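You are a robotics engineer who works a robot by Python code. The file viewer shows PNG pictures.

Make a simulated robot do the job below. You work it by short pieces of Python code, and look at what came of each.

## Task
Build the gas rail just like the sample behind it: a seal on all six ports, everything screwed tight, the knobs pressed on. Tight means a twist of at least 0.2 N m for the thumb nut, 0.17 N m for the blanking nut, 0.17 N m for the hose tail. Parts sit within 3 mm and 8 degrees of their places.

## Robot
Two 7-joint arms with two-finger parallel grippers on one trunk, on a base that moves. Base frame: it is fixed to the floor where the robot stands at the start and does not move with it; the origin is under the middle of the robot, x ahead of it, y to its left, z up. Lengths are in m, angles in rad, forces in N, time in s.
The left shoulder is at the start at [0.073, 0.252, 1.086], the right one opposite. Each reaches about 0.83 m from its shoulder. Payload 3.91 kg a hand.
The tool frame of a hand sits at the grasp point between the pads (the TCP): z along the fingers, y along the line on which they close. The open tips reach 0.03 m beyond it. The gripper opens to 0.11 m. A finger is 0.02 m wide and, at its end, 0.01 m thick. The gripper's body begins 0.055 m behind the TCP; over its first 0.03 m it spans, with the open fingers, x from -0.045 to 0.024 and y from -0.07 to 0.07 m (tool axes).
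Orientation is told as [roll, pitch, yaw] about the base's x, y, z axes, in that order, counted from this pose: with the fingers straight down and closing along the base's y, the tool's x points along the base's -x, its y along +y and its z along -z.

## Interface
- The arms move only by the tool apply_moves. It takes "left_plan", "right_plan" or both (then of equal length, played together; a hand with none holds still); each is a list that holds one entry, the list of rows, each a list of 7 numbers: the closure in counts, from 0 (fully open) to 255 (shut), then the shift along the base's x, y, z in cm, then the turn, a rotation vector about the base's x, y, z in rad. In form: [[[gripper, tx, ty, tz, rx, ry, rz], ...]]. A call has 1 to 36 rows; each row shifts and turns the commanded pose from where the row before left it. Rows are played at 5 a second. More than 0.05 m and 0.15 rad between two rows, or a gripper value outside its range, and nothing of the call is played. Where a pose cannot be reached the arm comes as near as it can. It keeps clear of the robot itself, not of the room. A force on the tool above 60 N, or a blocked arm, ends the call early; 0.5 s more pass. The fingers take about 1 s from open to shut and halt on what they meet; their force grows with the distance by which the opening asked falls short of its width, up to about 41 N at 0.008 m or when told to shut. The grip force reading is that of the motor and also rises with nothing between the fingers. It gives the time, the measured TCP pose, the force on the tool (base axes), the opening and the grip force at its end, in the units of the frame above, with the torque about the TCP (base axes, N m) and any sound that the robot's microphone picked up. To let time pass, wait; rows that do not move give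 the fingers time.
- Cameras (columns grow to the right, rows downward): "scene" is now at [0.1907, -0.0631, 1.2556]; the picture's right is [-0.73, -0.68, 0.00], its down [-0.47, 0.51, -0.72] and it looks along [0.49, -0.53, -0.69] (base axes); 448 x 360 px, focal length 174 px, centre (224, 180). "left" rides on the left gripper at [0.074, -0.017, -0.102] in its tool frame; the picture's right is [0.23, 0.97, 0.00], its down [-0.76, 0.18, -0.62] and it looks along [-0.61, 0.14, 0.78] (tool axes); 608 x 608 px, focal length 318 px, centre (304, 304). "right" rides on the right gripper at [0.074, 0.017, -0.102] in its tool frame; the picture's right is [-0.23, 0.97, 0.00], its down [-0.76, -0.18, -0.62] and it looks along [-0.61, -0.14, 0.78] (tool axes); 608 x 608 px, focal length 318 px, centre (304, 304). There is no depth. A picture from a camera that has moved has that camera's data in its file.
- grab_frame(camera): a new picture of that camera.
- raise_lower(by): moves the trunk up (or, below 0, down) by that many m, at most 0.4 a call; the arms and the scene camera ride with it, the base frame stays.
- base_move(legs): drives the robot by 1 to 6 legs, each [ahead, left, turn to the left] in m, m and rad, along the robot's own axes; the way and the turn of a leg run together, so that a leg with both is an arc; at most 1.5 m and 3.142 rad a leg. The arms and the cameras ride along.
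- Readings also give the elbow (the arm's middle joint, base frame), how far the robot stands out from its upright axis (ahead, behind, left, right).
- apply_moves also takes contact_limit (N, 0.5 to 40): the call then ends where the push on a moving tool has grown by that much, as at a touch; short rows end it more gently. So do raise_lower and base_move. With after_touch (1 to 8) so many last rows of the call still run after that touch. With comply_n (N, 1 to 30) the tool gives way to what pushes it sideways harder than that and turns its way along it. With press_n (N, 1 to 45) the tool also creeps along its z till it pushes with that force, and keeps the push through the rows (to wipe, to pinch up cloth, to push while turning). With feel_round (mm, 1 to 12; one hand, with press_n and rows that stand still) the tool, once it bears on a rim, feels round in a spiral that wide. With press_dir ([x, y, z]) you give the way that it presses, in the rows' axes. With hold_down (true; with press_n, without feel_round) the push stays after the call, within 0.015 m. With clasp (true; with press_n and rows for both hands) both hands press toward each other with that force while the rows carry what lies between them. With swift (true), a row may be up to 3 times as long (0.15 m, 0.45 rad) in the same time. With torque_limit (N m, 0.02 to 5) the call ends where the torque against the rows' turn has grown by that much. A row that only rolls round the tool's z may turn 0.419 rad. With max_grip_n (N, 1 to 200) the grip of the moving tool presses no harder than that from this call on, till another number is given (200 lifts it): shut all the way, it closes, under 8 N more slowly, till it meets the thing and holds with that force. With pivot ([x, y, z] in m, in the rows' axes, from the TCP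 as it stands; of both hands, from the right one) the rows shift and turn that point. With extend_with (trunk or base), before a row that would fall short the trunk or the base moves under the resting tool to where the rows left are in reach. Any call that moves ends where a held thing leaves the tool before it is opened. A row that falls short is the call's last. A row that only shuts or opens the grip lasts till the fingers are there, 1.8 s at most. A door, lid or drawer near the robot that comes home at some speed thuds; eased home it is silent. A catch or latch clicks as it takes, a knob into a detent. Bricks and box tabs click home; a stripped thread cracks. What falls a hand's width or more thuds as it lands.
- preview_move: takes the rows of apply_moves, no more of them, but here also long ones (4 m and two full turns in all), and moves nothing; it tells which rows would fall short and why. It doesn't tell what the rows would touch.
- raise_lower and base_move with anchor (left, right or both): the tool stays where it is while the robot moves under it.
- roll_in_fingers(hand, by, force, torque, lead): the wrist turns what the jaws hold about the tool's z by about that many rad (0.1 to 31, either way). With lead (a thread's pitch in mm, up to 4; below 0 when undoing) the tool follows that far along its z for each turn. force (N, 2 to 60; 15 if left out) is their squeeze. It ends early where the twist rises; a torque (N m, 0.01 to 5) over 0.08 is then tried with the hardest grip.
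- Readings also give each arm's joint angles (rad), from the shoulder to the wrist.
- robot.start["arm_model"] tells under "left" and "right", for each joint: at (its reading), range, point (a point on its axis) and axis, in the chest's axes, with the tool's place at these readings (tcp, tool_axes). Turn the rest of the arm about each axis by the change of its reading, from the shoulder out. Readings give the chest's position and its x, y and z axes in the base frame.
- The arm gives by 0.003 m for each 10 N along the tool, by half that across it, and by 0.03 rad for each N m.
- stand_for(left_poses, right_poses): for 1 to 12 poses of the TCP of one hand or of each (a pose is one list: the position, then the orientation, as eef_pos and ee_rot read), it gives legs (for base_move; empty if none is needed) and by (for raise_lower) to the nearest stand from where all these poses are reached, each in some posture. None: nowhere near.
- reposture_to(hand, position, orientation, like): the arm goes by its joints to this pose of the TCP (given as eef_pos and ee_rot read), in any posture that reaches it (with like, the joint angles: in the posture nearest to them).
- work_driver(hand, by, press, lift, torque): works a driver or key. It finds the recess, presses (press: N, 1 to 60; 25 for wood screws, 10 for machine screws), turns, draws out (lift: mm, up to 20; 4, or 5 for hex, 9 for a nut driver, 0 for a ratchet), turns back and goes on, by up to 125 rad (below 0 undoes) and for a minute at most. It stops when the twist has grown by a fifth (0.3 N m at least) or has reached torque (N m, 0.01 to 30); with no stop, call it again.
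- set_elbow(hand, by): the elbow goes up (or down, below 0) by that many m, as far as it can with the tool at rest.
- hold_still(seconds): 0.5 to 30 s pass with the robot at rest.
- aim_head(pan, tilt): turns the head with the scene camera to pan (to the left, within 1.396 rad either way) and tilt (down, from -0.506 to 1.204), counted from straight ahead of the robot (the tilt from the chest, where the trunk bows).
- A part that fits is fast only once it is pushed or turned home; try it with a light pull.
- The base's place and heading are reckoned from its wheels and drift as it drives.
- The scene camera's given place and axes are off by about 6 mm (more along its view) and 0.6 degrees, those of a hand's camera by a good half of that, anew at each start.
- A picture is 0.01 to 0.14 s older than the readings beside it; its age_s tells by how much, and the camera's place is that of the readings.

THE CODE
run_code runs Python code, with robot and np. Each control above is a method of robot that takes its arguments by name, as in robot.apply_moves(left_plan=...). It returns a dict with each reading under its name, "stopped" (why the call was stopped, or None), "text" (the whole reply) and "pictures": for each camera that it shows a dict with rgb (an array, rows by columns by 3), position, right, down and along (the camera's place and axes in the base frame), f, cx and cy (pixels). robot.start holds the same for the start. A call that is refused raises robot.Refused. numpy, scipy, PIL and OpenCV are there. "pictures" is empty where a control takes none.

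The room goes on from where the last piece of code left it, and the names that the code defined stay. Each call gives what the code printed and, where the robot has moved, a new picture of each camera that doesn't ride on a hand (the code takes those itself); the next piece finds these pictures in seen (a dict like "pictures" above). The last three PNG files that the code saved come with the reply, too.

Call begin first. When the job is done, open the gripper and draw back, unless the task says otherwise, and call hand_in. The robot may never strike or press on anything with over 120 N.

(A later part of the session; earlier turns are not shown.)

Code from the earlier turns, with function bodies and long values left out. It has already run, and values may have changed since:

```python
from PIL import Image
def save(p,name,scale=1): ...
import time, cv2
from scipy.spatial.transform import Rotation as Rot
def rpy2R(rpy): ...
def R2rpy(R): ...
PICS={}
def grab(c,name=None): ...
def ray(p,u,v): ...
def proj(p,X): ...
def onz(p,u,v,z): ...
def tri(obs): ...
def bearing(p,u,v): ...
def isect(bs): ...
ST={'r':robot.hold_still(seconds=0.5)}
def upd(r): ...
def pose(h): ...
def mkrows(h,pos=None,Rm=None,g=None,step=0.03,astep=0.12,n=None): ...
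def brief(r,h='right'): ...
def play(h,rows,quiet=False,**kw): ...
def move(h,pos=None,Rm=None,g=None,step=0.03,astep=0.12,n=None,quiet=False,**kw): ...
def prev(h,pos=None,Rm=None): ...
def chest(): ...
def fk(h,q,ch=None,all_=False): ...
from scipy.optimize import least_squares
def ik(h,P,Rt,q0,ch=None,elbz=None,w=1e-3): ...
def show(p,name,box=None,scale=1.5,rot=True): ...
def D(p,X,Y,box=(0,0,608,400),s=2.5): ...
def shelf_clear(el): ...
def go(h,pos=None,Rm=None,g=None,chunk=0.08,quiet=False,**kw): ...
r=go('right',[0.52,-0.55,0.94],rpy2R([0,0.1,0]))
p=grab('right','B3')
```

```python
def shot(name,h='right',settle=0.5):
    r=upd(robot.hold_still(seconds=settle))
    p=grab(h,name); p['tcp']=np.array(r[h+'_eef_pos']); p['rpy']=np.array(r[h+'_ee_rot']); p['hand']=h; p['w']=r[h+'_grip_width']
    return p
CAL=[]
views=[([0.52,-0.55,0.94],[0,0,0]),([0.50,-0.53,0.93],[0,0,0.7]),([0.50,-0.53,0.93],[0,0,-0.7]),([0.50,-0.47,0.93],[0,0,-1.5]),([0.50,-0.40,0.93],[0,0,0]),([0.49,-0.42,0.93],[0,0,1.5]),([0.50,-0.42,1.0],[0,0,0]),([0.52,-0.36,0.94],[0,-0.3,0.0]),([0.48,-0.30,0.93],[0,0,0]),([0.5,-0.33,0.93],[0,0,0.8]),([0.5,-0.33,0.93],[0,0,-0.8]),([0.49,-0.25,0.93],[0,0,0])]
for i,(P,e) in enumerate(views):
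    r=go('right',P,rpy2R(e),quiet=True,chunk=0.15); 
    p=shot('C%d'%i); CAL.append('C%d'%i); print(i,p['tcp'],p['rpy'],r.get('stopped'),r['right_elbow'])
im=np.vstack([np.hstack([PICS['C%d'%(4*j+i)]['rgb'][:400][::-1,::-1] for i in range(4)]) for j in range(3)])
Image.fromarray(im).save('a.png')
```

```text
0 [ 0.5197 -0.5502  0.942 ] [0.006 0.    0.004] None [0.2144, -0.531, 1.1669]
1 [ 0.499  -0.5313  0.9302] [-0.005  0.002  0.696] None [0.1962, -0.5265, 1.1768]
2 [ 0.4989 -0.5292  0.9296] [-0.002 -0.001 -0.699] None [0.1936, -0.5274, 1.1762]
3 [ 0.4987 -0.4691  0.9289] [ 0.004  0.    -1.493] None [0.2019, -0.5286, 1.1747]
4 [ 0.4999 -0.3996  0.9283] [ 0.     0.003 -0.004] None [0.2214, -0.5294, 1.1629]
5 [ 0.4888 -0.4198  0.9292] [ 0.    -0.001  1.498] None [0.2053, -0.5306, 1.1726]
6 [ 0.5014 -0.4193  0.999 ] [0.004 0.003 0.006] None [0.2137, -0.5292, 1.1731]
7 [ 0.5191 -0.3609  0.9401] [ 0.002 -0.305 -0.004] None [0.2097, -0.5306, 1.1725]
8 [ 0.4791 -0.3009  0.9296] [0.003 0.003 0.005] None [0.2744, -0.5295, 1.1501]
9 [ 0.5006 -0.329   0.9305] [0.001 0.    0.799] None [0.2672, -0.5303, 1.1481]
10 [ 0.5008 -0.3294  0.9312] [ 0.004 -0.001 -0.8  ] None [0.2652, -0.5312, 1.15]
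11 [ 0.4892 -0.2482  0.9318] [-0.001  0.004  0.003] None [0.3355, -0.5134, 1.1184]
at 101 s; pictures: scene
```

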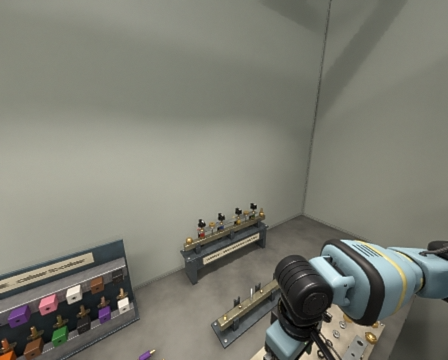

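View /workdir/runs/start0/a.png

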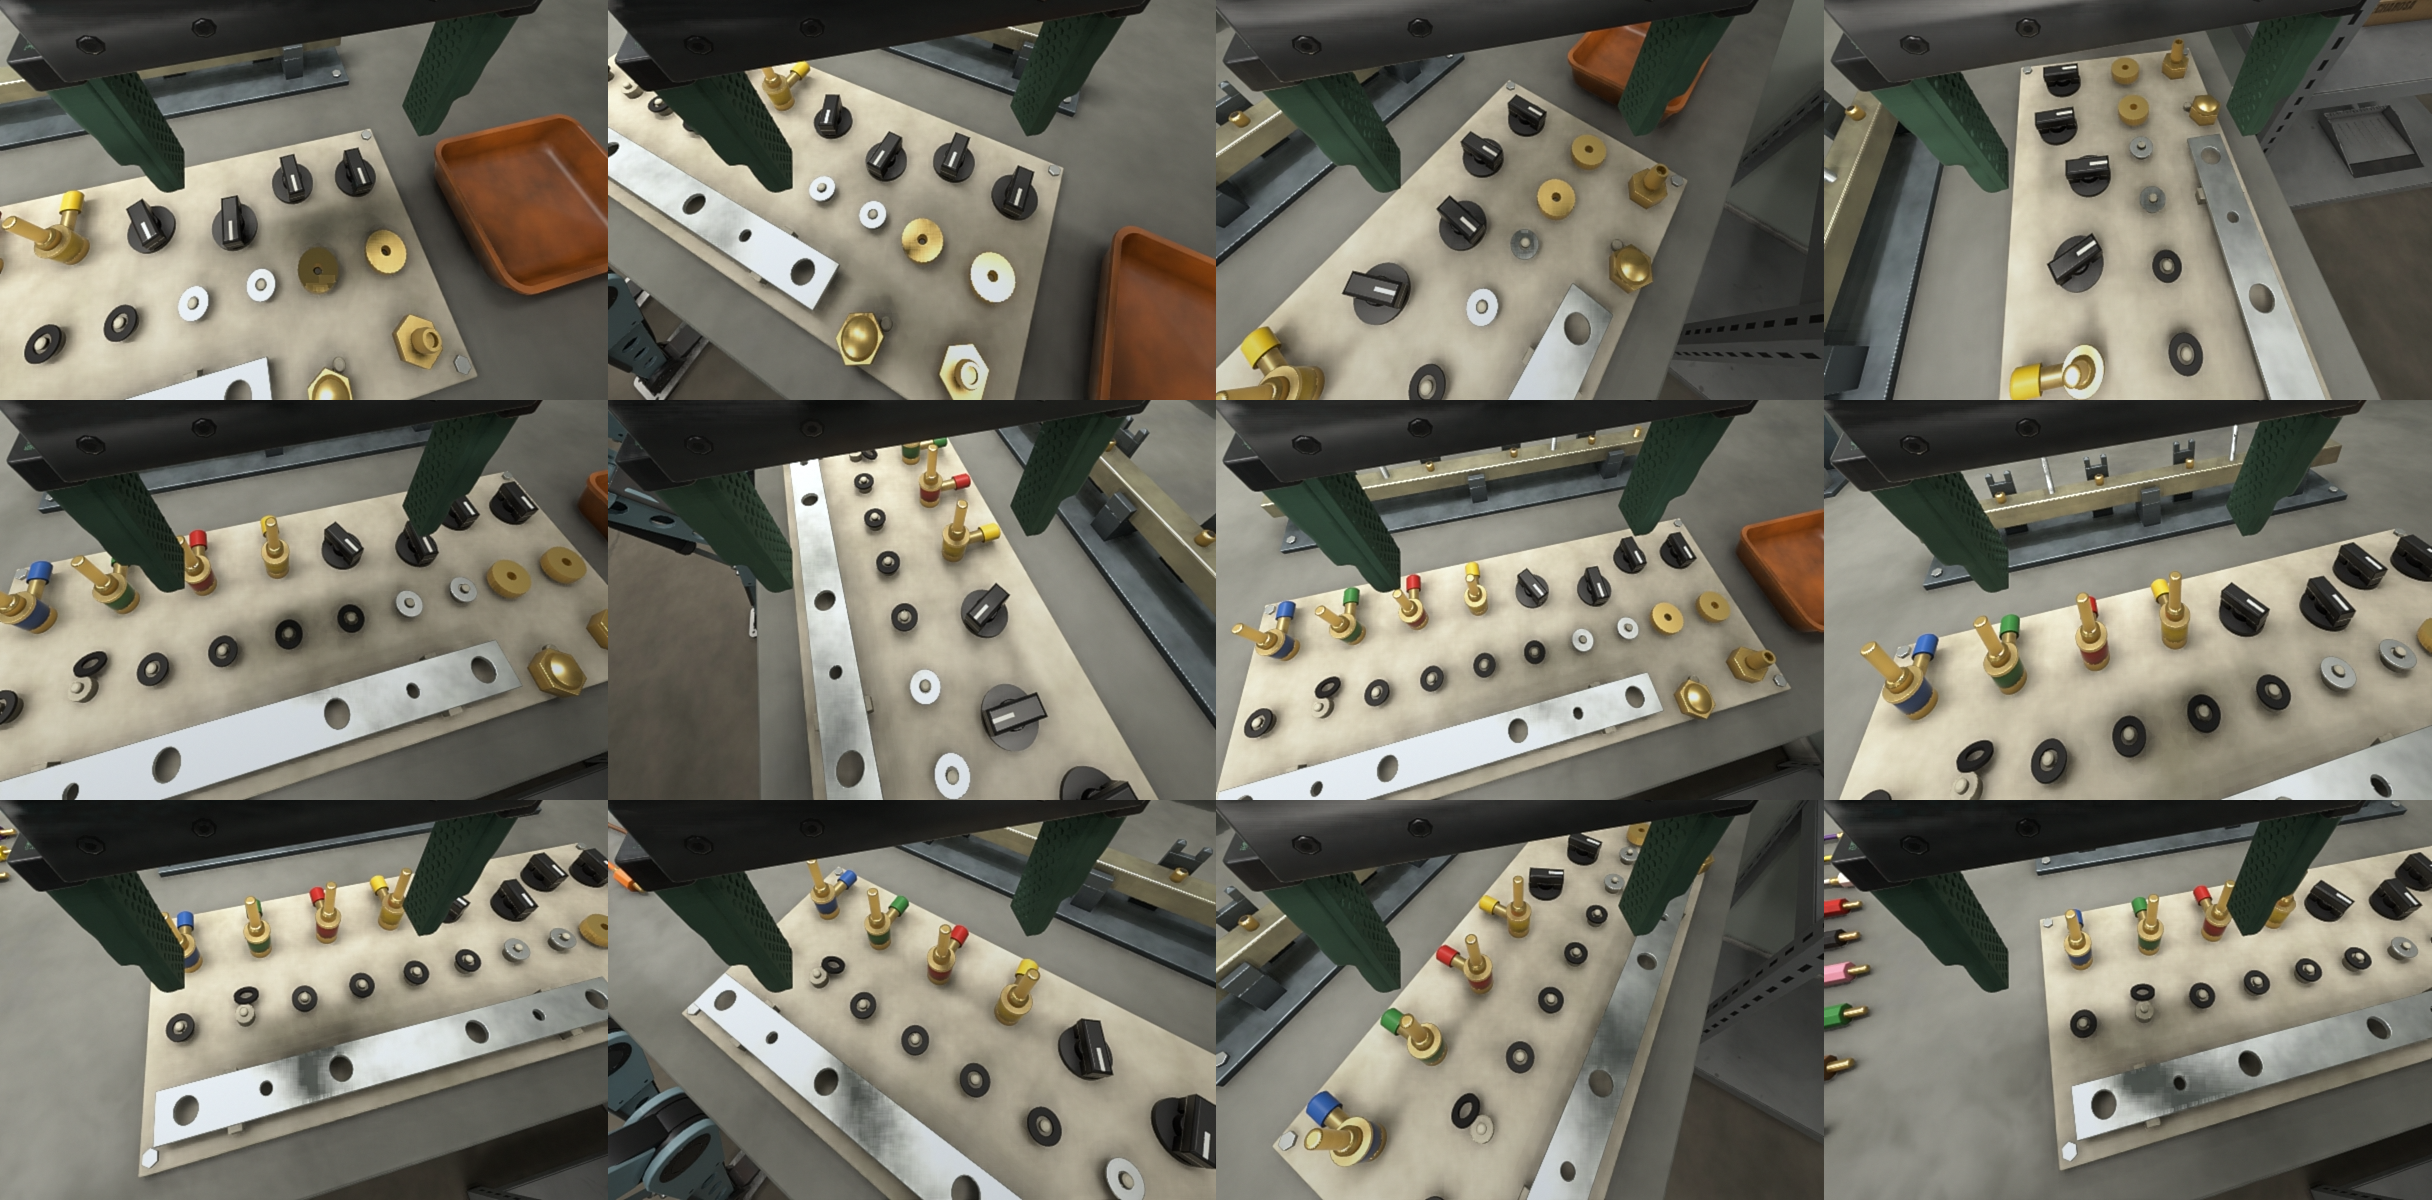

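```python
from scipy.ndimage import map_coordinates, gaussian_filter
def M(k,X,Y): 
    i,j=k%4,k//4; return (PICS['C%d'%k],608-(X-608*i),400-(Y-400*j))
init={'s1':[M(6,1259,722),M(8,179,1027)],'s3':[M(6,1377,692),M(8,304,998),M(9,862,1005)],'s4':[M(6,1432,678),M(8,361,984),M(9,914,1039)],'s5':[M(6,1484,664),M(8,415,971),M(0,44,343)],'s6':[M(6,1534,652),M(8,467,960),M(0,120,323)],
'w1':[M(6,1582,639),M(8,516,950),M(0,193,302)],'w2':[M(6,1627,627),M(8,562,938),M(0,260,284)],'n1':[M(6,1668,616),M(0,317,271),M(3,2133,107)],'n2':[M(6,1714,605),M(0,386,250),M(3,2125,68)],
'h1':[M(8,186,1109),M(9,725,1000)],'h2':[M(6,1316,788),M(8,265,1087),M(9,771,1037)],'h3':[M(6,1387,768),M(8,340,1068),M(9,826,1081)],'h4':[M(6,1517,730),M(8,476,1031),M(4,337,714)],'h5':[M(6,1577,713),M(8,538,1014),M(4,412,690)],'h6':[M(6,1634,697),M(4,484,669),M(1,802,271)]}
F3={}
for k,o in init.items():
    X,res=tri(o); F3[k]=X; print(k,X,res)
def rect(p,c,z,half=0.02,res=0.0001,order=3):
    # top view: picture up = +x, picture left = +y
    hx,hy=(half,half) if np.isscalar(half) else half
    xs=c[0]+hx-(np.arange(int(round(2*hx/res)))+.5)*res; ys=c[1]+hy-(np.arange(int(round(2*hy/res)))+.5)*res
    XX,YY=np.meshgrid(xs,ys,indexing='ij')
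    uv=proj(p,np.stack([XX,YY,np.full_like(XX,z)],-1))
    return cv2.remap(p['rgb'],(uv[...,0]-.5).astype(np.float32),(uv[...,1]-.5).astype(np.float32),cv2.INTER_CUBIC)
ims=[np.hstack([rect(PICS['C%d'%i],F3[k],F3[k][2],0.015,0.0002) for i in range(12)]) for k in ['s4','s6','w1','n1','h3','h4','h5']]
Image.fromarray(np.vstack(ims)).save('a.png')
```

```text
s1 [ 0.4843 -0.2167  0.813 ] [array([0.5, 0.9]), array([-0.6, -1. ])]
s3 [ 0.4834 -0.3013  0.8166] [array([ 1.6, -0.5]), array([-0.6, -1.2]), array([-1.9,  0.6])]
s4 [ 0.484  -0.3428  0.8166] [array([ 1.5, -0.1]), array([-0.6, -1.5]), array([-1.9,  0.4])]
s5 [ 0.4855 -0.3858  0.8126] [array([-1. ,  0.4]), array([-0.5, -2.3]), array([1.3, 2.7])]
s6 [ 0.4852 -0.4277  0.813 ] [array([-1.1,  0.4]), array([-0.2, -1.9]), array([1.4, 2. ])]
w1 [ 0.4858 -0.4702  0.8118] [array([-1.2, -0.2]), array([ 0.4, -0.7]), array([1., 1.])]
w2 [ 0.4864 -0.5117  0.8126] [array([-1.5, -0.1]), array([ 0.2, -1.2]), array([1.5, 1.6])]
n1 [ 0.4843 -0.5481  0.8189] [array([-2.7, -1.7]), array([1.9, 1.4]), array([ 0.9, -0.8])]
n2 [ 0.485  -0.5946  0.8171] [array([-3.3, -0.9]), array([ 2.3, -1. ]), array([ 1.7, -0.7])]
h1 [ 0.4351 -0.2245  0.8248] [array([-0.5, -1.4]), array([-0.5,  1.2])]
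h2 [ 0.4359 -0.2679  0.8226] [array([ 1.8, -0.6]), array([-0.9, -1.8]), array([-2. ,  0.9])]
h3 [ 0.436  -0.3123  0.8212] [array([ 0.9, -0.3]), array([-0.7, -1.3]), array([-1.4,  0.8])]
h4 [ 0.4364 -0.4028  0.8209] [array([-1.5, -0.7]), array([-1.9, -1.9]), array([3.5, 3.4])]
h5 [ 0.4368 -0.447   0.8226] [array([-1.1, -0.3]), array([-2. , -1.5]), array([3.3, 2.3])]
h6 [ 0.4361 -0.4917  0.8239] [array([-2.4, -1. ]), array([2.8, 1. ]), array([0.4, 0.5])]
at 101 s; pictures: a.png
```

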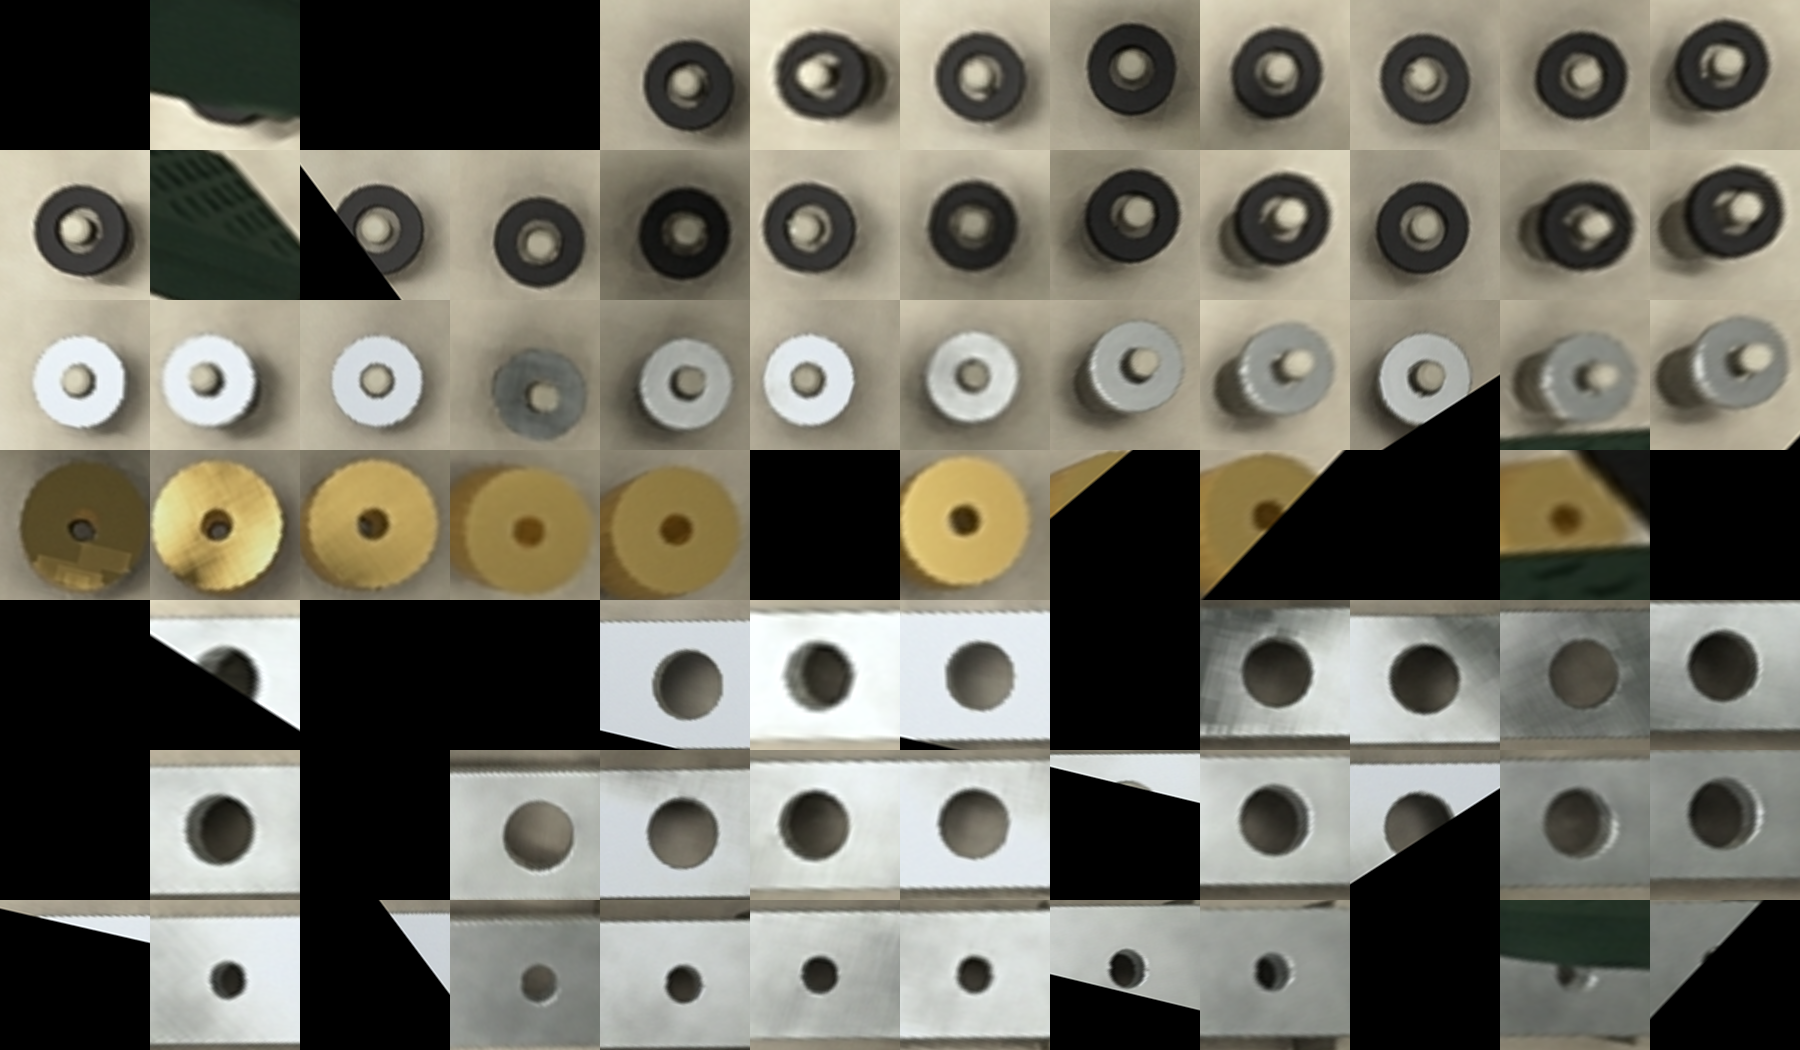

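```python
def gripmask_open():
    m=np.zeros((608,608),np.uint8)
    pts=np.array([(0,150),(100,232),(300,420),(405,492),(472,480),(472,360),(360,185),(1075,65),(998,265),(1045,350),(1095,345),(1190,235),(1300,55),(1370,10),(1370,0),(0,0)],float)
    uv=np.stack([608-pts[:,0]/2.5,400-pts[:,1]/2.5],1)
    cv2.fillPoly(m,[uv.round().astype(np.int32)],1); m[398:]=1
    return cv2.dilate(m,np.ones((5,5),np.uint8))
GM=gripmask_open()
def visible(p,c,rad,mask=GM):
    a=np.linspace(0,2*np.pi,24); P=np.asarray(c)+np.stack([rad*np.cos(a),rad*np.sin(a),0*a],1)
    if ((P-p['position'])@p['along']).min()<0.03: return False
    uv=proj(p,P)
    if uv.min()<2 or uv.max()>605: return False
    return mask is None or not mask[uv[:,1].astype(int),uv[:,0].astype(int)].any()
def gray(p):
    if 'g' not in p: p['g']=p['rgb'].astype(float).mean(2)
    return p['g']
def samp(p,P,img=None):
    uv=proj(p,P); return map_coordinates(gray(p) if img is None else img,[uv[...,1]-.5,uv[...,0]-.5],order=3 if img is None else 1,mode='nearest')
def circfit(p,c,r0,sign=1,search=0.004,band=0.0012,angs=None,img=None,fixr=False):
    c=np.array(c,float); a=np.linspace(0,2*np.pi,72,endpoint=False) if angs is None else angs
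    U=np.stack([np.cos(a),np.sin(a),0*a],1)
    g=gray(p) if img is None else img
    if search>0:
        o=np.arange(-search,search+1e-9,0.0003); OX,OY=np.meshgrid(o,o,indexing='ij')
        C=c+np.stack([OX,OY,0*OX],-1)[:,:,None,:]
        d=samp(p,C+U*(r0+0.0006),g)-samp(p,C+U*(r0-0.0006),g)
        d=np.abs(d) if sign==0 else d*sign
        sc=np.clip(d,-30,40).mean(-1); i=np.unravel_index(sc.argmax(),sc.shape); c=c+[OX[i],OY[i],0]
    r=r0
    for it in range(3):
        rs=r+np.arange(-band,band+1e-9,0.00005)
        prof=samp(p,c+U[:,None,:]*rs[None,:,None],img)
        from scipy.ndimage import gaussian_filter1d
        d=gaussian_filter1d(prof,5,axis=1,order=1,mode='nearest'); d=np.abs(d) if sign==0 else d*sign
        k=d.argmax(1); ok=(k>1)&(k<len(rs)-2); E=c[:2]+U[:,:2]*rs[k][:,None]; E=E[ok]
        if len(E)<8: return None
        f=(lambda x: np.linalg.norm(E-x[:2],axis=1)-(r0 if fixr else x[2]))
        s=least_squares(f,[c[0],c[1],r],loss='soft_l1',f_scale=0.0002,x_scale=0.001)
        c[:2]=s.x[:2]; r=r0 if fixr else s.x[2]
    return c,r,float(np.median(np.abs(s.fun))),float(ok.mean())
RAD={'s':0.009,'w':0.009,'n':0.003,'h':0.007}
def frad(k): return 0.0036 if k in('h2','h5') else RAD[k[0]]
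def collect(names,getp,search):
    obs=[]
    for nm in names:
        p=getp(nm)
        for k,X in F3.items():
            if not visible(p,X,frad(k)+0.003): continue
            o,d=ray(p,*proj(p,X))
            if -d[2]<0.62: continue
            f=circfit(p,X,frad(k),0 if k[0]=='w' else 1,search)
            if f is None or f[2]>0.0003 or f[3]<0.8: continue
            obs.append((nm,k,proj(p,f[0]),f[1]))
    return obs
OBS=collect(CAL,lambda n:PICS[n],0.004); print(len(OBS))
def corr(p,x):
    B=np.stack([p['right'],p['down'],p['along']],1); u,_,vt=np.linalg.svd(B); B=u@vt
    B2=B@Rot.from_rotvec(x[3:6]).as_matrix()
    q=dict(p); q['position']=np.array(p['position'])+B@x[:3]; q['right'],q['down'],q['along']=B2.T; q['f']=p['f']*(1+(x[6] if len(x)>6 else 0)); return q
def BA(OBS,usef=False,perview=0):
    ks=sorted({o[1] for o in OBS}); ns=sorted({o[0] for o in OBS})
    def un(x):
        cam=x[:7].copy(); 
        if not usef: cam[6]=0
        return cam,dict(zip(ks,x[7:7+3*len(ks)].reshape(-1,3))),dict(zip(ns,x[7+3*len(ks):].reshape(-1,3)))
    def f(x):
        cam,P,V=un(x); Q={n:corr(PICS[n],cam) for n in ns}
        e=[proj(Q[n],P[k]-V[n])-uv for n,k,uv,r in OBS]
        return np.concatenate([np.ravel(e),x[7+3*len(ks):]*(0.3/perview if perview else 1e6),x[:7]*10])
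    x0=np.concatenate([np.zeros(7),np.ravel([F3[k] for k in ks]),np.zeros(3*len(ns))])
    s=least_squares(f,x0,loss='soft_l1',f_scale=0.5,x_scale=0.001)
    e=s.fun[:2*len(OBS)].reshape(-1,2); print('rms px',np.sqrt((e**2).mean()),'cam',un(s.x)[0])
    return un(s.x)+(e,)
cam,P3,V,e=BA(OBS)
for n in CAL: print(n,np.mean([e[i] for i,o in enumerate(OBS) if o[0]==n],0),sum(o[0]==n for o in OBS))
cam,P3,V,e=BA(OBS,True)
cam,P3,V,e=BA(OBS,False,0.001)
for n in CAL: print(n,V[n]*1000)
for k in P3: print(k,P3[k],np.median([o[3] for o in OBS if o[1]==k]))
```

```text
101
rms px 1.3537614259363098 cam [ 0.0011  0.0008 -0.0045  0.0003 -0.0072  0.0047  0.    ]
C0 [ 2.0897 -0.3274] 6
C1 [-0.0859 -0.3739] 7
C2 [-1.9888  0.2157] 5
C3 [ 0.0012 -0.2769] 9
C4 [2.9319 2.5709] 12
C5 [ 1.5512 -1.3882] 7
C6 [-0.7052  0.4083] 13
C7 [-0.3159  0.2672] 6
C8 [ 0.3806 -0.2143] 12
C9 [-0.685   1.4779] 7
C10 [-0.2525 -0.0301] 7
C11 [-0.6284 -1.4183] 10
rms px 1.3614232710787753 cam [ 0.0016  0.0008 -0.0062  0.0036 -0.0091  0.0048  0.0143]
rms px 0.15128934124704285 cam [-0.0001  0.0006 -0.0041  0.0005 -0.0024  0.0073  0.    ]
C0 [ 0.2187  1.4363 -0.5808]
C1 [ 0.0381 -0.5077 -1.0486]
C2 [-0.816  -0.907   0.4564]
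C3 [0.3452 0.6061 0.6459]
C4 [ 1.9249  1.2714 -0.0753]
C5 [-1.1554 -0.3967 -0.346 ]
C6 [-0.0852 -0.902   1.2937]
C7 [-0.0913 -0.0433  0.3005]
C8 [ 0.0412  0.0763 -0.3154]
C9 [ 0.9701  0.3804 -0.2313]
C10 [-0.2265  0.204   1.146 ]
C11 [-0.7053 -0.9317 -1.0957]
h1 [ 0.4344 -0.2222  0.8236] 0.006887236328985396
h2 [ 0.4345 -0.2672  0.8236] 0.00368123836151074
h3 [ 0.4345 -0.3122  0.8233] 0.00701516877730237
h4 [ 0.4345 -0.4024  0.8231] 0.006999226938864102
h5 [ 0.4345 -0.4475  0.8231] 0.0036580795518406928
h6 [ 0.4345 -0.4926  0.8229] 0.00692123925532522
n1 [ 0.4824 -0.5477  0.8205] 0.0030907308542640543
n2 [ 0.4825 -0.5938  0.8204] 0.0030965882535203826
s1 [ 0.4824 -0.2173  0.8182] 0.009316298765668071
s3 [ 0.4826 -0.3013  0.8177] 0.009083208178151258
s4 [ 0.4827 -0.3434  0.8176] 0.009051904201652318
s5 [ 0.4827 -0.3855  0.8176] 0.009289833703110206
s6 [ 0.4827 -0.4276  0.8175] 0.009275273901863106
w1 [ 0.4826 -0.4696  0.8174] 0.00899625163501588
w2 [ 0.4828 -0.511   0.8175] 0.009004766447374132
at 101 s; pictures: none, as the robot has not moved
```

```python
CAM={'right':cam.copy(),'left':np.zeros(7)}
for k in P3: F3[k]=P3[k].copy()
def register(p,search=0.003,keys=None,rot=False):
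    q=corr(p,CAM[p.get('hand','right')]); obs=[]
    for k,X in F3.items():
        if keys and k not in keys: continue
        if not visible(q,X,frad(k)+0.003): continue
        o,d=ray(q,*proj(q,X))
        if -d[2]<0.62: continue
        f=circfit(q,X,frad(k),0 if k[0]=='w' else 1,search)
        if f is None or f[2]>0.0003 or f[3]<0.8: continue
        obs.append((X,proj(q,f[0])))
    Xs=np.array([o[0] for o in obs]);U=np.array([o[1] for o in obs])
    s=least_squares(lambda v:(proj(q,Xs-v)-U).ravel(),np.zeros(3),loss='soft_l1',f_scale=0.4,x_scale=0.001)
    return s.x*1000,len(obs),np.sqrt((s.fun**2).mean())
go('right',[0.49,-0.36,0.93],rpy2R([0,0,0]))
for i in range(4):
    p=shot('t',settle=1.0); print(ST['r']['clock'],p['tcp'],p['rpy'],p['position'],ST['r']['chest position'],ST['r']['robot x, y, heading'],register(p))
for d in ([0.002,0,0],[0.002,0,0],[-0.002,0,0],[-0.002,0,0],[0,0.002,0],[0,0.002,0],[0,-0.002,0],[0,-0.002,0],[0,0,-0.01],[0,0,-0.01],[0,0,0.01],[0,0,0.01]):
    play('right',[[0]+[100*x for x in d]+[0,0,0]],quiet=True)
    p=shot('t'); print(d,p['tcp'],p['rpy'],ST['r']['chest position'],register(p))
```

```text
t=102.4 pos=[0.4901, -0.3593, 0.9313] rot=[-0.005, -0.003, -0.005] F=[-0.1, -0.4, -0.2] M=[0.0, -0.03, 0.01] w=0.1101 gf=0.0 elb=[0.2383, -0.529, 1.1627] | right joints allow a turn about the tool's z of: [2.269, -3.665]
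  q [1.485, 1.662, -1.199, 2.354, 1.491, -1.433, 0.71]
103.4 [ 0.4901 -0.3591  0.9313] [-0.005 -0.003 -0.005] [ 0.4153 -0.3409  1.0325] [0.2181, 0.0551, 1.1628] [0.1769, 0.056, -0.004] (array([ 0.1011,  1.2339, -0.6706]), 13, np.float64(0.10454656030209306))
104.4 [ 0.4901 -0.3591  0.9313] [-0.005 -0.003 -0.005] [ 0.4153 -0.3409  1.0325] [0.2181, 0.0551, 1.1628] [0.1769, 0.056, -0.004] (array([ 0.0913,  1.2598, -0.6808]), 13, np.float64(0.10967099317516997))
105.4 [ 0.4901 -0.3591  0.9313] [-0.005 -0.003 -0.005] [ 0.4153 -0.3409  1.0325] [0.2181, 0.0551, 1.1628] [0.1769, 0.056, -0.004] (array([ 0.0791,  1.2394, -0.6688]), 13, np.float64(0.11080393659729768))
106.4 [ 0.4901 -0.3591  0.9313] [-0.005 -0.003 -0.005] [ 0.4153 -0.3409  1.0325] [0.2181, 0.0551, 1.1628] [0.1769, 0.056, -0.004] (array([ 0.0773,  1.246 , -0.6823]), 13, np.float64(0.11150797346623594))
[0.002, 0, 0] [ 0.4918 -0.3578  0.9301] [-0.005 -0.003 -0.005] [0.2181, 0.0551, 1.1628] (array([ 0.3607, -0.2398, -0.3205]), 13, np.float64(0.16139835181440707))
[0.002, 0, 0] [ 0.4928 -0.3583  0.9316] [-0.005 -0.003 -0.005] [0.2181, 0.0551, 1.1628] (array([0.2069, 0.3959, 0.3925]), 13, np.float64(0.11883961836170513))
[-0.002, 0, 0] [ 0.4897 -0.3585  0.9307] [-0.005 -0.003 -0.005] [0.2181, 0.0551, 1.1628] (array([ 0.1502, -0.844 ,  0.6962]), 13, np.float64(0.15773661781709145))
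[-0.002, 0, 0] [ 0.4878 -0.3588  0.9309] [-0.005 -0.003 -0.005] [0.2181, 0.0551, 1.1628] (array([ 0.2496, -0.131 ,  0.5935]), 14, np.float64(0.12212516141235975))
[0, 0.002, 0] [ 0.4888 -0.3557  0.9304] [-0.005 -0.003 -0.005] [0.2181, 0.0551, 1.1628] (array([ 1.4593, -1.6891, -0.2554]), 14, np.float64(0.12488199870940174))
[0, 0.002, 0] [ 0.4893 -0.3542  0.9319] [-0.005 -0.003 -0.005] [0.2181, 0.0551, 1.1628] (array([-0.4694, -0.0531,  0.0443]), 14, np.float64(0.12331225115325517))
[0, -0.002, 0] [ 0.4887 -0.3576  0.9291] [-0.005 -0.003 -0.005] [0.2181, 0.0551, 1.1628] (array([0.4579, 0.3689, 0.0268]), 14, np.float64(0.11696466945821976))
[0, -0.002, 0] [ 0.4889 -0.3582  0.93  ] [-0.005 -0.003 -0.005] [0.2181, 0.0551, 1.1628] (array([0.0114, 0.3934, 0.4316]), 13, np.float64(0.14286570753513073))
[0, 0, -0.01] [ 0.4898 -0.3582  0.919 ] [-0.005 -0.003 -0.005] [0.2181, 0.0551, 1.1628] (array([ 1.2799,  0.7321, -0.2823]), 14, np.float64(0.2479072818455902))
[0, 0, -0.01] [ 0.4891 -0.3595  0.9105] [-0.005 -0.003 -0.005] [0.2181, 0.0551, 1.1628] (array([-1.3225,  1.0206,  0.433 ]), 13, np.float64(0.19938400390943453))
[0, 0, 0.01] [ 0.4895 -0.3591  0.9204] [-0.005 -0.003 -0.005] [0.2181, 0.0551, 1.1628] (array([-0.4377, -0.3035, -0.7319]), 13, np.float64(0.1259617724302835))
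[0, 0, 0.01] [ 0.4898 -0.3604  0.9316] [-0.005 -0.003 -0.005] [0.2181, 0.0551, 1.1628] (array([ 1.0375,  0.0834, -0.44  ]), 14, np.float64(0.14801482266042537))
at 119 s; pictures: scene
```

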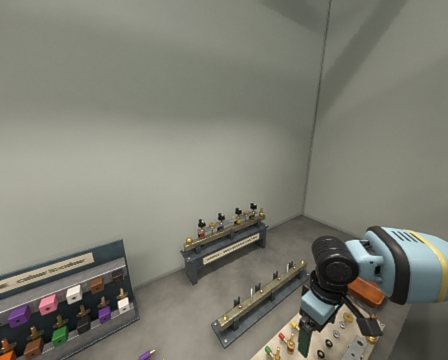

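```python
cum=np.zeros(3);base=None
for d in ([0,0,0],[0.002,0,0],[0.002,0,0],[-0.002,0,0],[-0.002,0,0],[0,0.002,0],[0,0.002,0],[0,-0.002,0],[0,-0.002,0],[0,0,-0.01],[0,0,0.01],[0.0005,0,0],[0.0005,0,0],[0.0005,0,0],[0,0.0005,0],[0,0.0005,0],[0,0,0],[0,0,0]):
    r=play('right',[[0]+[100*x for x in d]+[0,0,0]],quiet=True); cum+=d
    t0=np.array(r['right_eef_pos'])
    p=shot('t'); v=register(p)[0]/1000
    tr=p['position']+v
    if base is None: base=(tr,p['position'].copy(),p['tcp'].copy())
    print('cmd',cum*1000,'true',np.round((tr-base[0])*1000,2),'camread',np.round((p['position']-base[1])*1000,1),'tcpread',np.round((p['tcp']-base[2])*1000,1),np.round((t0-base[2])*1000,1),ST['r']['right_joint angles'])
```

```text
cmd [0. 0. 0.] true [0. 0. 0.] camread [0. 0. 0.] tcpread [0. 0. 0.] [0. 0. 0.] [1.464, 1.665, -1.183, 2.351, 1.491, -1.428, 0.705]
cmd [2. 0. 0.] true [ 1.31 -0.06  0.02] camread [ 2.2  0.7 -0.7] tcpread [ 0.8  0.8 -2.6] [ 0.7  0.9 -2.7] [1.464, 1.66, -1.183, 2.347, 1.491, -1.429, 0.705]
cmd [4. 0. 0.] true [ 3.31  0.44 -0.49] camread [ 4.6  0.7 -0.7] tcpread [ 3.3  1.3 -3.2] [ 3.5  1.3 -3.7] [1.464, 1.651, -1.182, 2.342, 1.489, -1.433, 0.707]
cmd [2. 0. 0.] true [ 1.56  0.35 -0.58] camread [ 3.3 -0.6 -0.6] tcpread [ 1.8  1.2 -1.8] [ 1.8  1.1 -1.7] [1.463, 1.656, -1.182, 2.346, 1.489, -1.429, 0.707]
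cmd [0. 0. 0.] true [-0.58  0.79  0.43] camread [ 0.   0.5 -0.6] tcpread [-1.2  0.7 -1. ] [-1.4  0.6 -1. ] [1.463, 1.663, -1.18, 2.354, 1.491, -1.429, 0.709]
cmd [0. 2. 0.] true [-0.18  2.94 -0.6 ] camread [ 0.5  2.8 -0.4] tcpread [ 0.   3.2 -3.1] [ 0.1  3.3 -3. ] [1.461, 1.658, -1.18, 2.356, 1.487, -1.429, 0.717]
cmd [0. 4. 0.] true [-0.39  4.56 -0.45] camread [-0.5  5.7 -0.7] tcpread [ 0.2  5.5 -2. ] [ 0.2  5.5 -1.9] [1.461, 1.655, -1.18, 2.361, 1.485, -1.431, 0.724]
cmd [0. 2. 0.] true [-0.64  2.25 -0.1 ] camread [ 0.4  3.  -0.4] tcpread [-0.9  4.  -1.2] [-0.9  4.  -1.1] [1.461, 1.658, -1.178, 2.358, 1.487, -1.431, 0.717]
cmd [0. 0. 0.] true [-0.54  0.86 -0.08] camread [ 0.9  0.9 -0.4] tcpread [-0.4  1.3 -1.1] [-0.4  1.5 -1.1] [1.459, 1.663, -1.178, 2.353, 1.489, -1.428, 0.709]
cmd [  0.   0. -10.] true [-0.76  0.85 -8.86] camread [ 0.   2.5 -9.6] tcpread [ -0.8   2.7 -11.2] [ -0.8   2.7 -11.2] [1.442, 1.658, -1.194, 2.351, 1.466, -1.405, 0.712]
cmd [0. 0. 0.] true [-0.79  0.77  1.32] camread [ 0.3  1.3 -0.1] tcpread [-0.3  2.4  0.2] [-0.3  2.5  0.4] [1.456, 1.665, -1.171, 2.354, 1.492, -1.429, 0.709]
cmd [0.5 0.  0. ] true [0.25 0.17 1.37] camread [0.7 0.8 1.1] tcpread [ 0.   1.7 -0.7] [-0.3  2.4  0.1] [1.456, 1.663, -1.169, 2.353, 1.494, -1.431, 0.707]
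cmd [1. 0. 0.] true [-0.09  0.35  1.37] camread [0.5 0.9 1.1] tcpread [-0.2  1.7 -0.7] [-0.2  1.8 -0.7] [1.456, 1.663, -1.171, 2.353, 1.494, -1.431, 0.707]
cmd [1.5 0.  0. ] true [1.15 0.46 1.32] camread [2.3 1.  0.7] tcpread [ 0.8  1.7 -1.2] [ 0.7  1.7 -1.3] [1.456, 1.658, -1.169, 2.349, 1.492, -1.433, 0.709]
cmd [1.5 0.5 0. ] true [1.36 0.59 0.38] camread [ 2.5  2.  -0.3] tcpread [ 1.2  2.3 -1.3] [ 1.2  2.3 -1.3] [1.454, 1.658, -1.171, 2.349, 1.491, -1.431, 0.709]
cmd [1.5 1.  0. ] true [1.36 0.61 0.39] camread [ 2.5  2.  -0.3] tcpread [ 1.2  2.3 -1.3] [ 1.2  2.3 -1.3] [1.454, 1.658, -1.169, 2.349, 1.491, -1.431, 0.709]
cmd [1.5 1.  0. ] true [1.35 0.6  0.39] camread [ 2.5  2.  -0.3] tcpread [ 1.2  2.3 -1.3] [ 1.2  2.3 -1.3] [1.454, 1.658, -1.171, 2.349, 1.491, -1.431, 0.709]
cmd [1.5 1.  0. ] true [1.35 0.6  0.39] camread [ 2.5  2.  -0.3] tcpread [ 1.2  2.3 -1.3] [ 1.2  2.3 -1.3] [1.454, 1.658, -1.169, 2.349, 1.491, -1.431, 0.709]
at 136 s; pictures: scene
```

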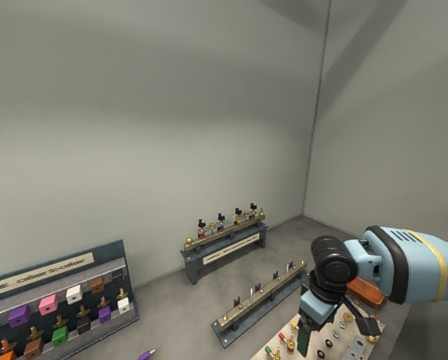

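```python
RV=[]
views=[([0.58,-0.30,0.96],[0,0,0]),([0.66,-0.25,0.96],[0,0,0]),([0.68,-0.33,0.96],[0,0,0]),([0.68,-0.42,0.96],[0,0,0]),([0.67,-0.54,0.96],[0,0,0]),([0.60,-0.48,0.96],[0,-0.1,0]),([0.62,-0.40,1.02],[0,0,0]),([0.64,-0.45,0.96],[0,0,-1.0]),([0.64,-0.33,0.96],[0,0,1.0])]
for i,(P,e) in enumerate(views):
    r=go('right',P,rpy2R(e),quiet=True,chunk=0.15); 
    p=shot('D%d'%i); RV.append('D%d'%i); print(i,p['tcp'],p['rpy'],r.get('stopped'),r['right_elbow'])
im=np.vstack([np.hstack([PICS['D%d'%(3*j+i)]['rgb'][:400][::-1,::-1] for i in range(3)]) for j in range(3)])
Image.fromarray(im).save('a.png')
show(PICS['D1'],'b.png',(60,40,460,300),3.8)
show(PICS['D4'],'c.png',(60,40,460,300),3.8)
```

```text
0 [ 0.5805 -0.2986  0.9601] [ 0.004 -0.003  0.002] None [0.3535, -0.5076, 1.1166]
1 [ 0.6596 -0.2499  0.9603] [-0.003  0.001 -0.001] None [0.4377, -0.4607, 1.0986]
2 [ 0.6797 -0.3316  0.9591] [-0.003  0.001 -0.001] None [0.4123, -0.4779, 1.1062]
3 [ 0.6798 -0.4184  0.965 ] [ 0.004 -0.003  0.001] None [0.3831, -0.4969, 1.1175]
4 [ 0.6688 -0.5406  0.957 ] [-0.002  0.004  0.003] None [0.3647, -0.5047, 1.1212]
5 [ 0.6028 -0.4799  0.9601] [ 0.003 -0.094  0.   ] None [0.2821, -0.532, 1.1481]
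6 [ 0.6196 -0.4023  1.0195] [-0.002 -0.011 -0.002] None [0.3391, -0.5169, 1.1373]
7 [ 0.6397 -0.4505  0.9595] [-0.001 -0.003 -1.   ] None [0.3379, -0.5141, 1.1305]
8 [ 0.6424 -0.3305  0.9598] [0.005 0.001 1.002] None [0.3832, -0.493, 1.11]
at 158 s; pictures: scene, a.png, b.png, c.png
```

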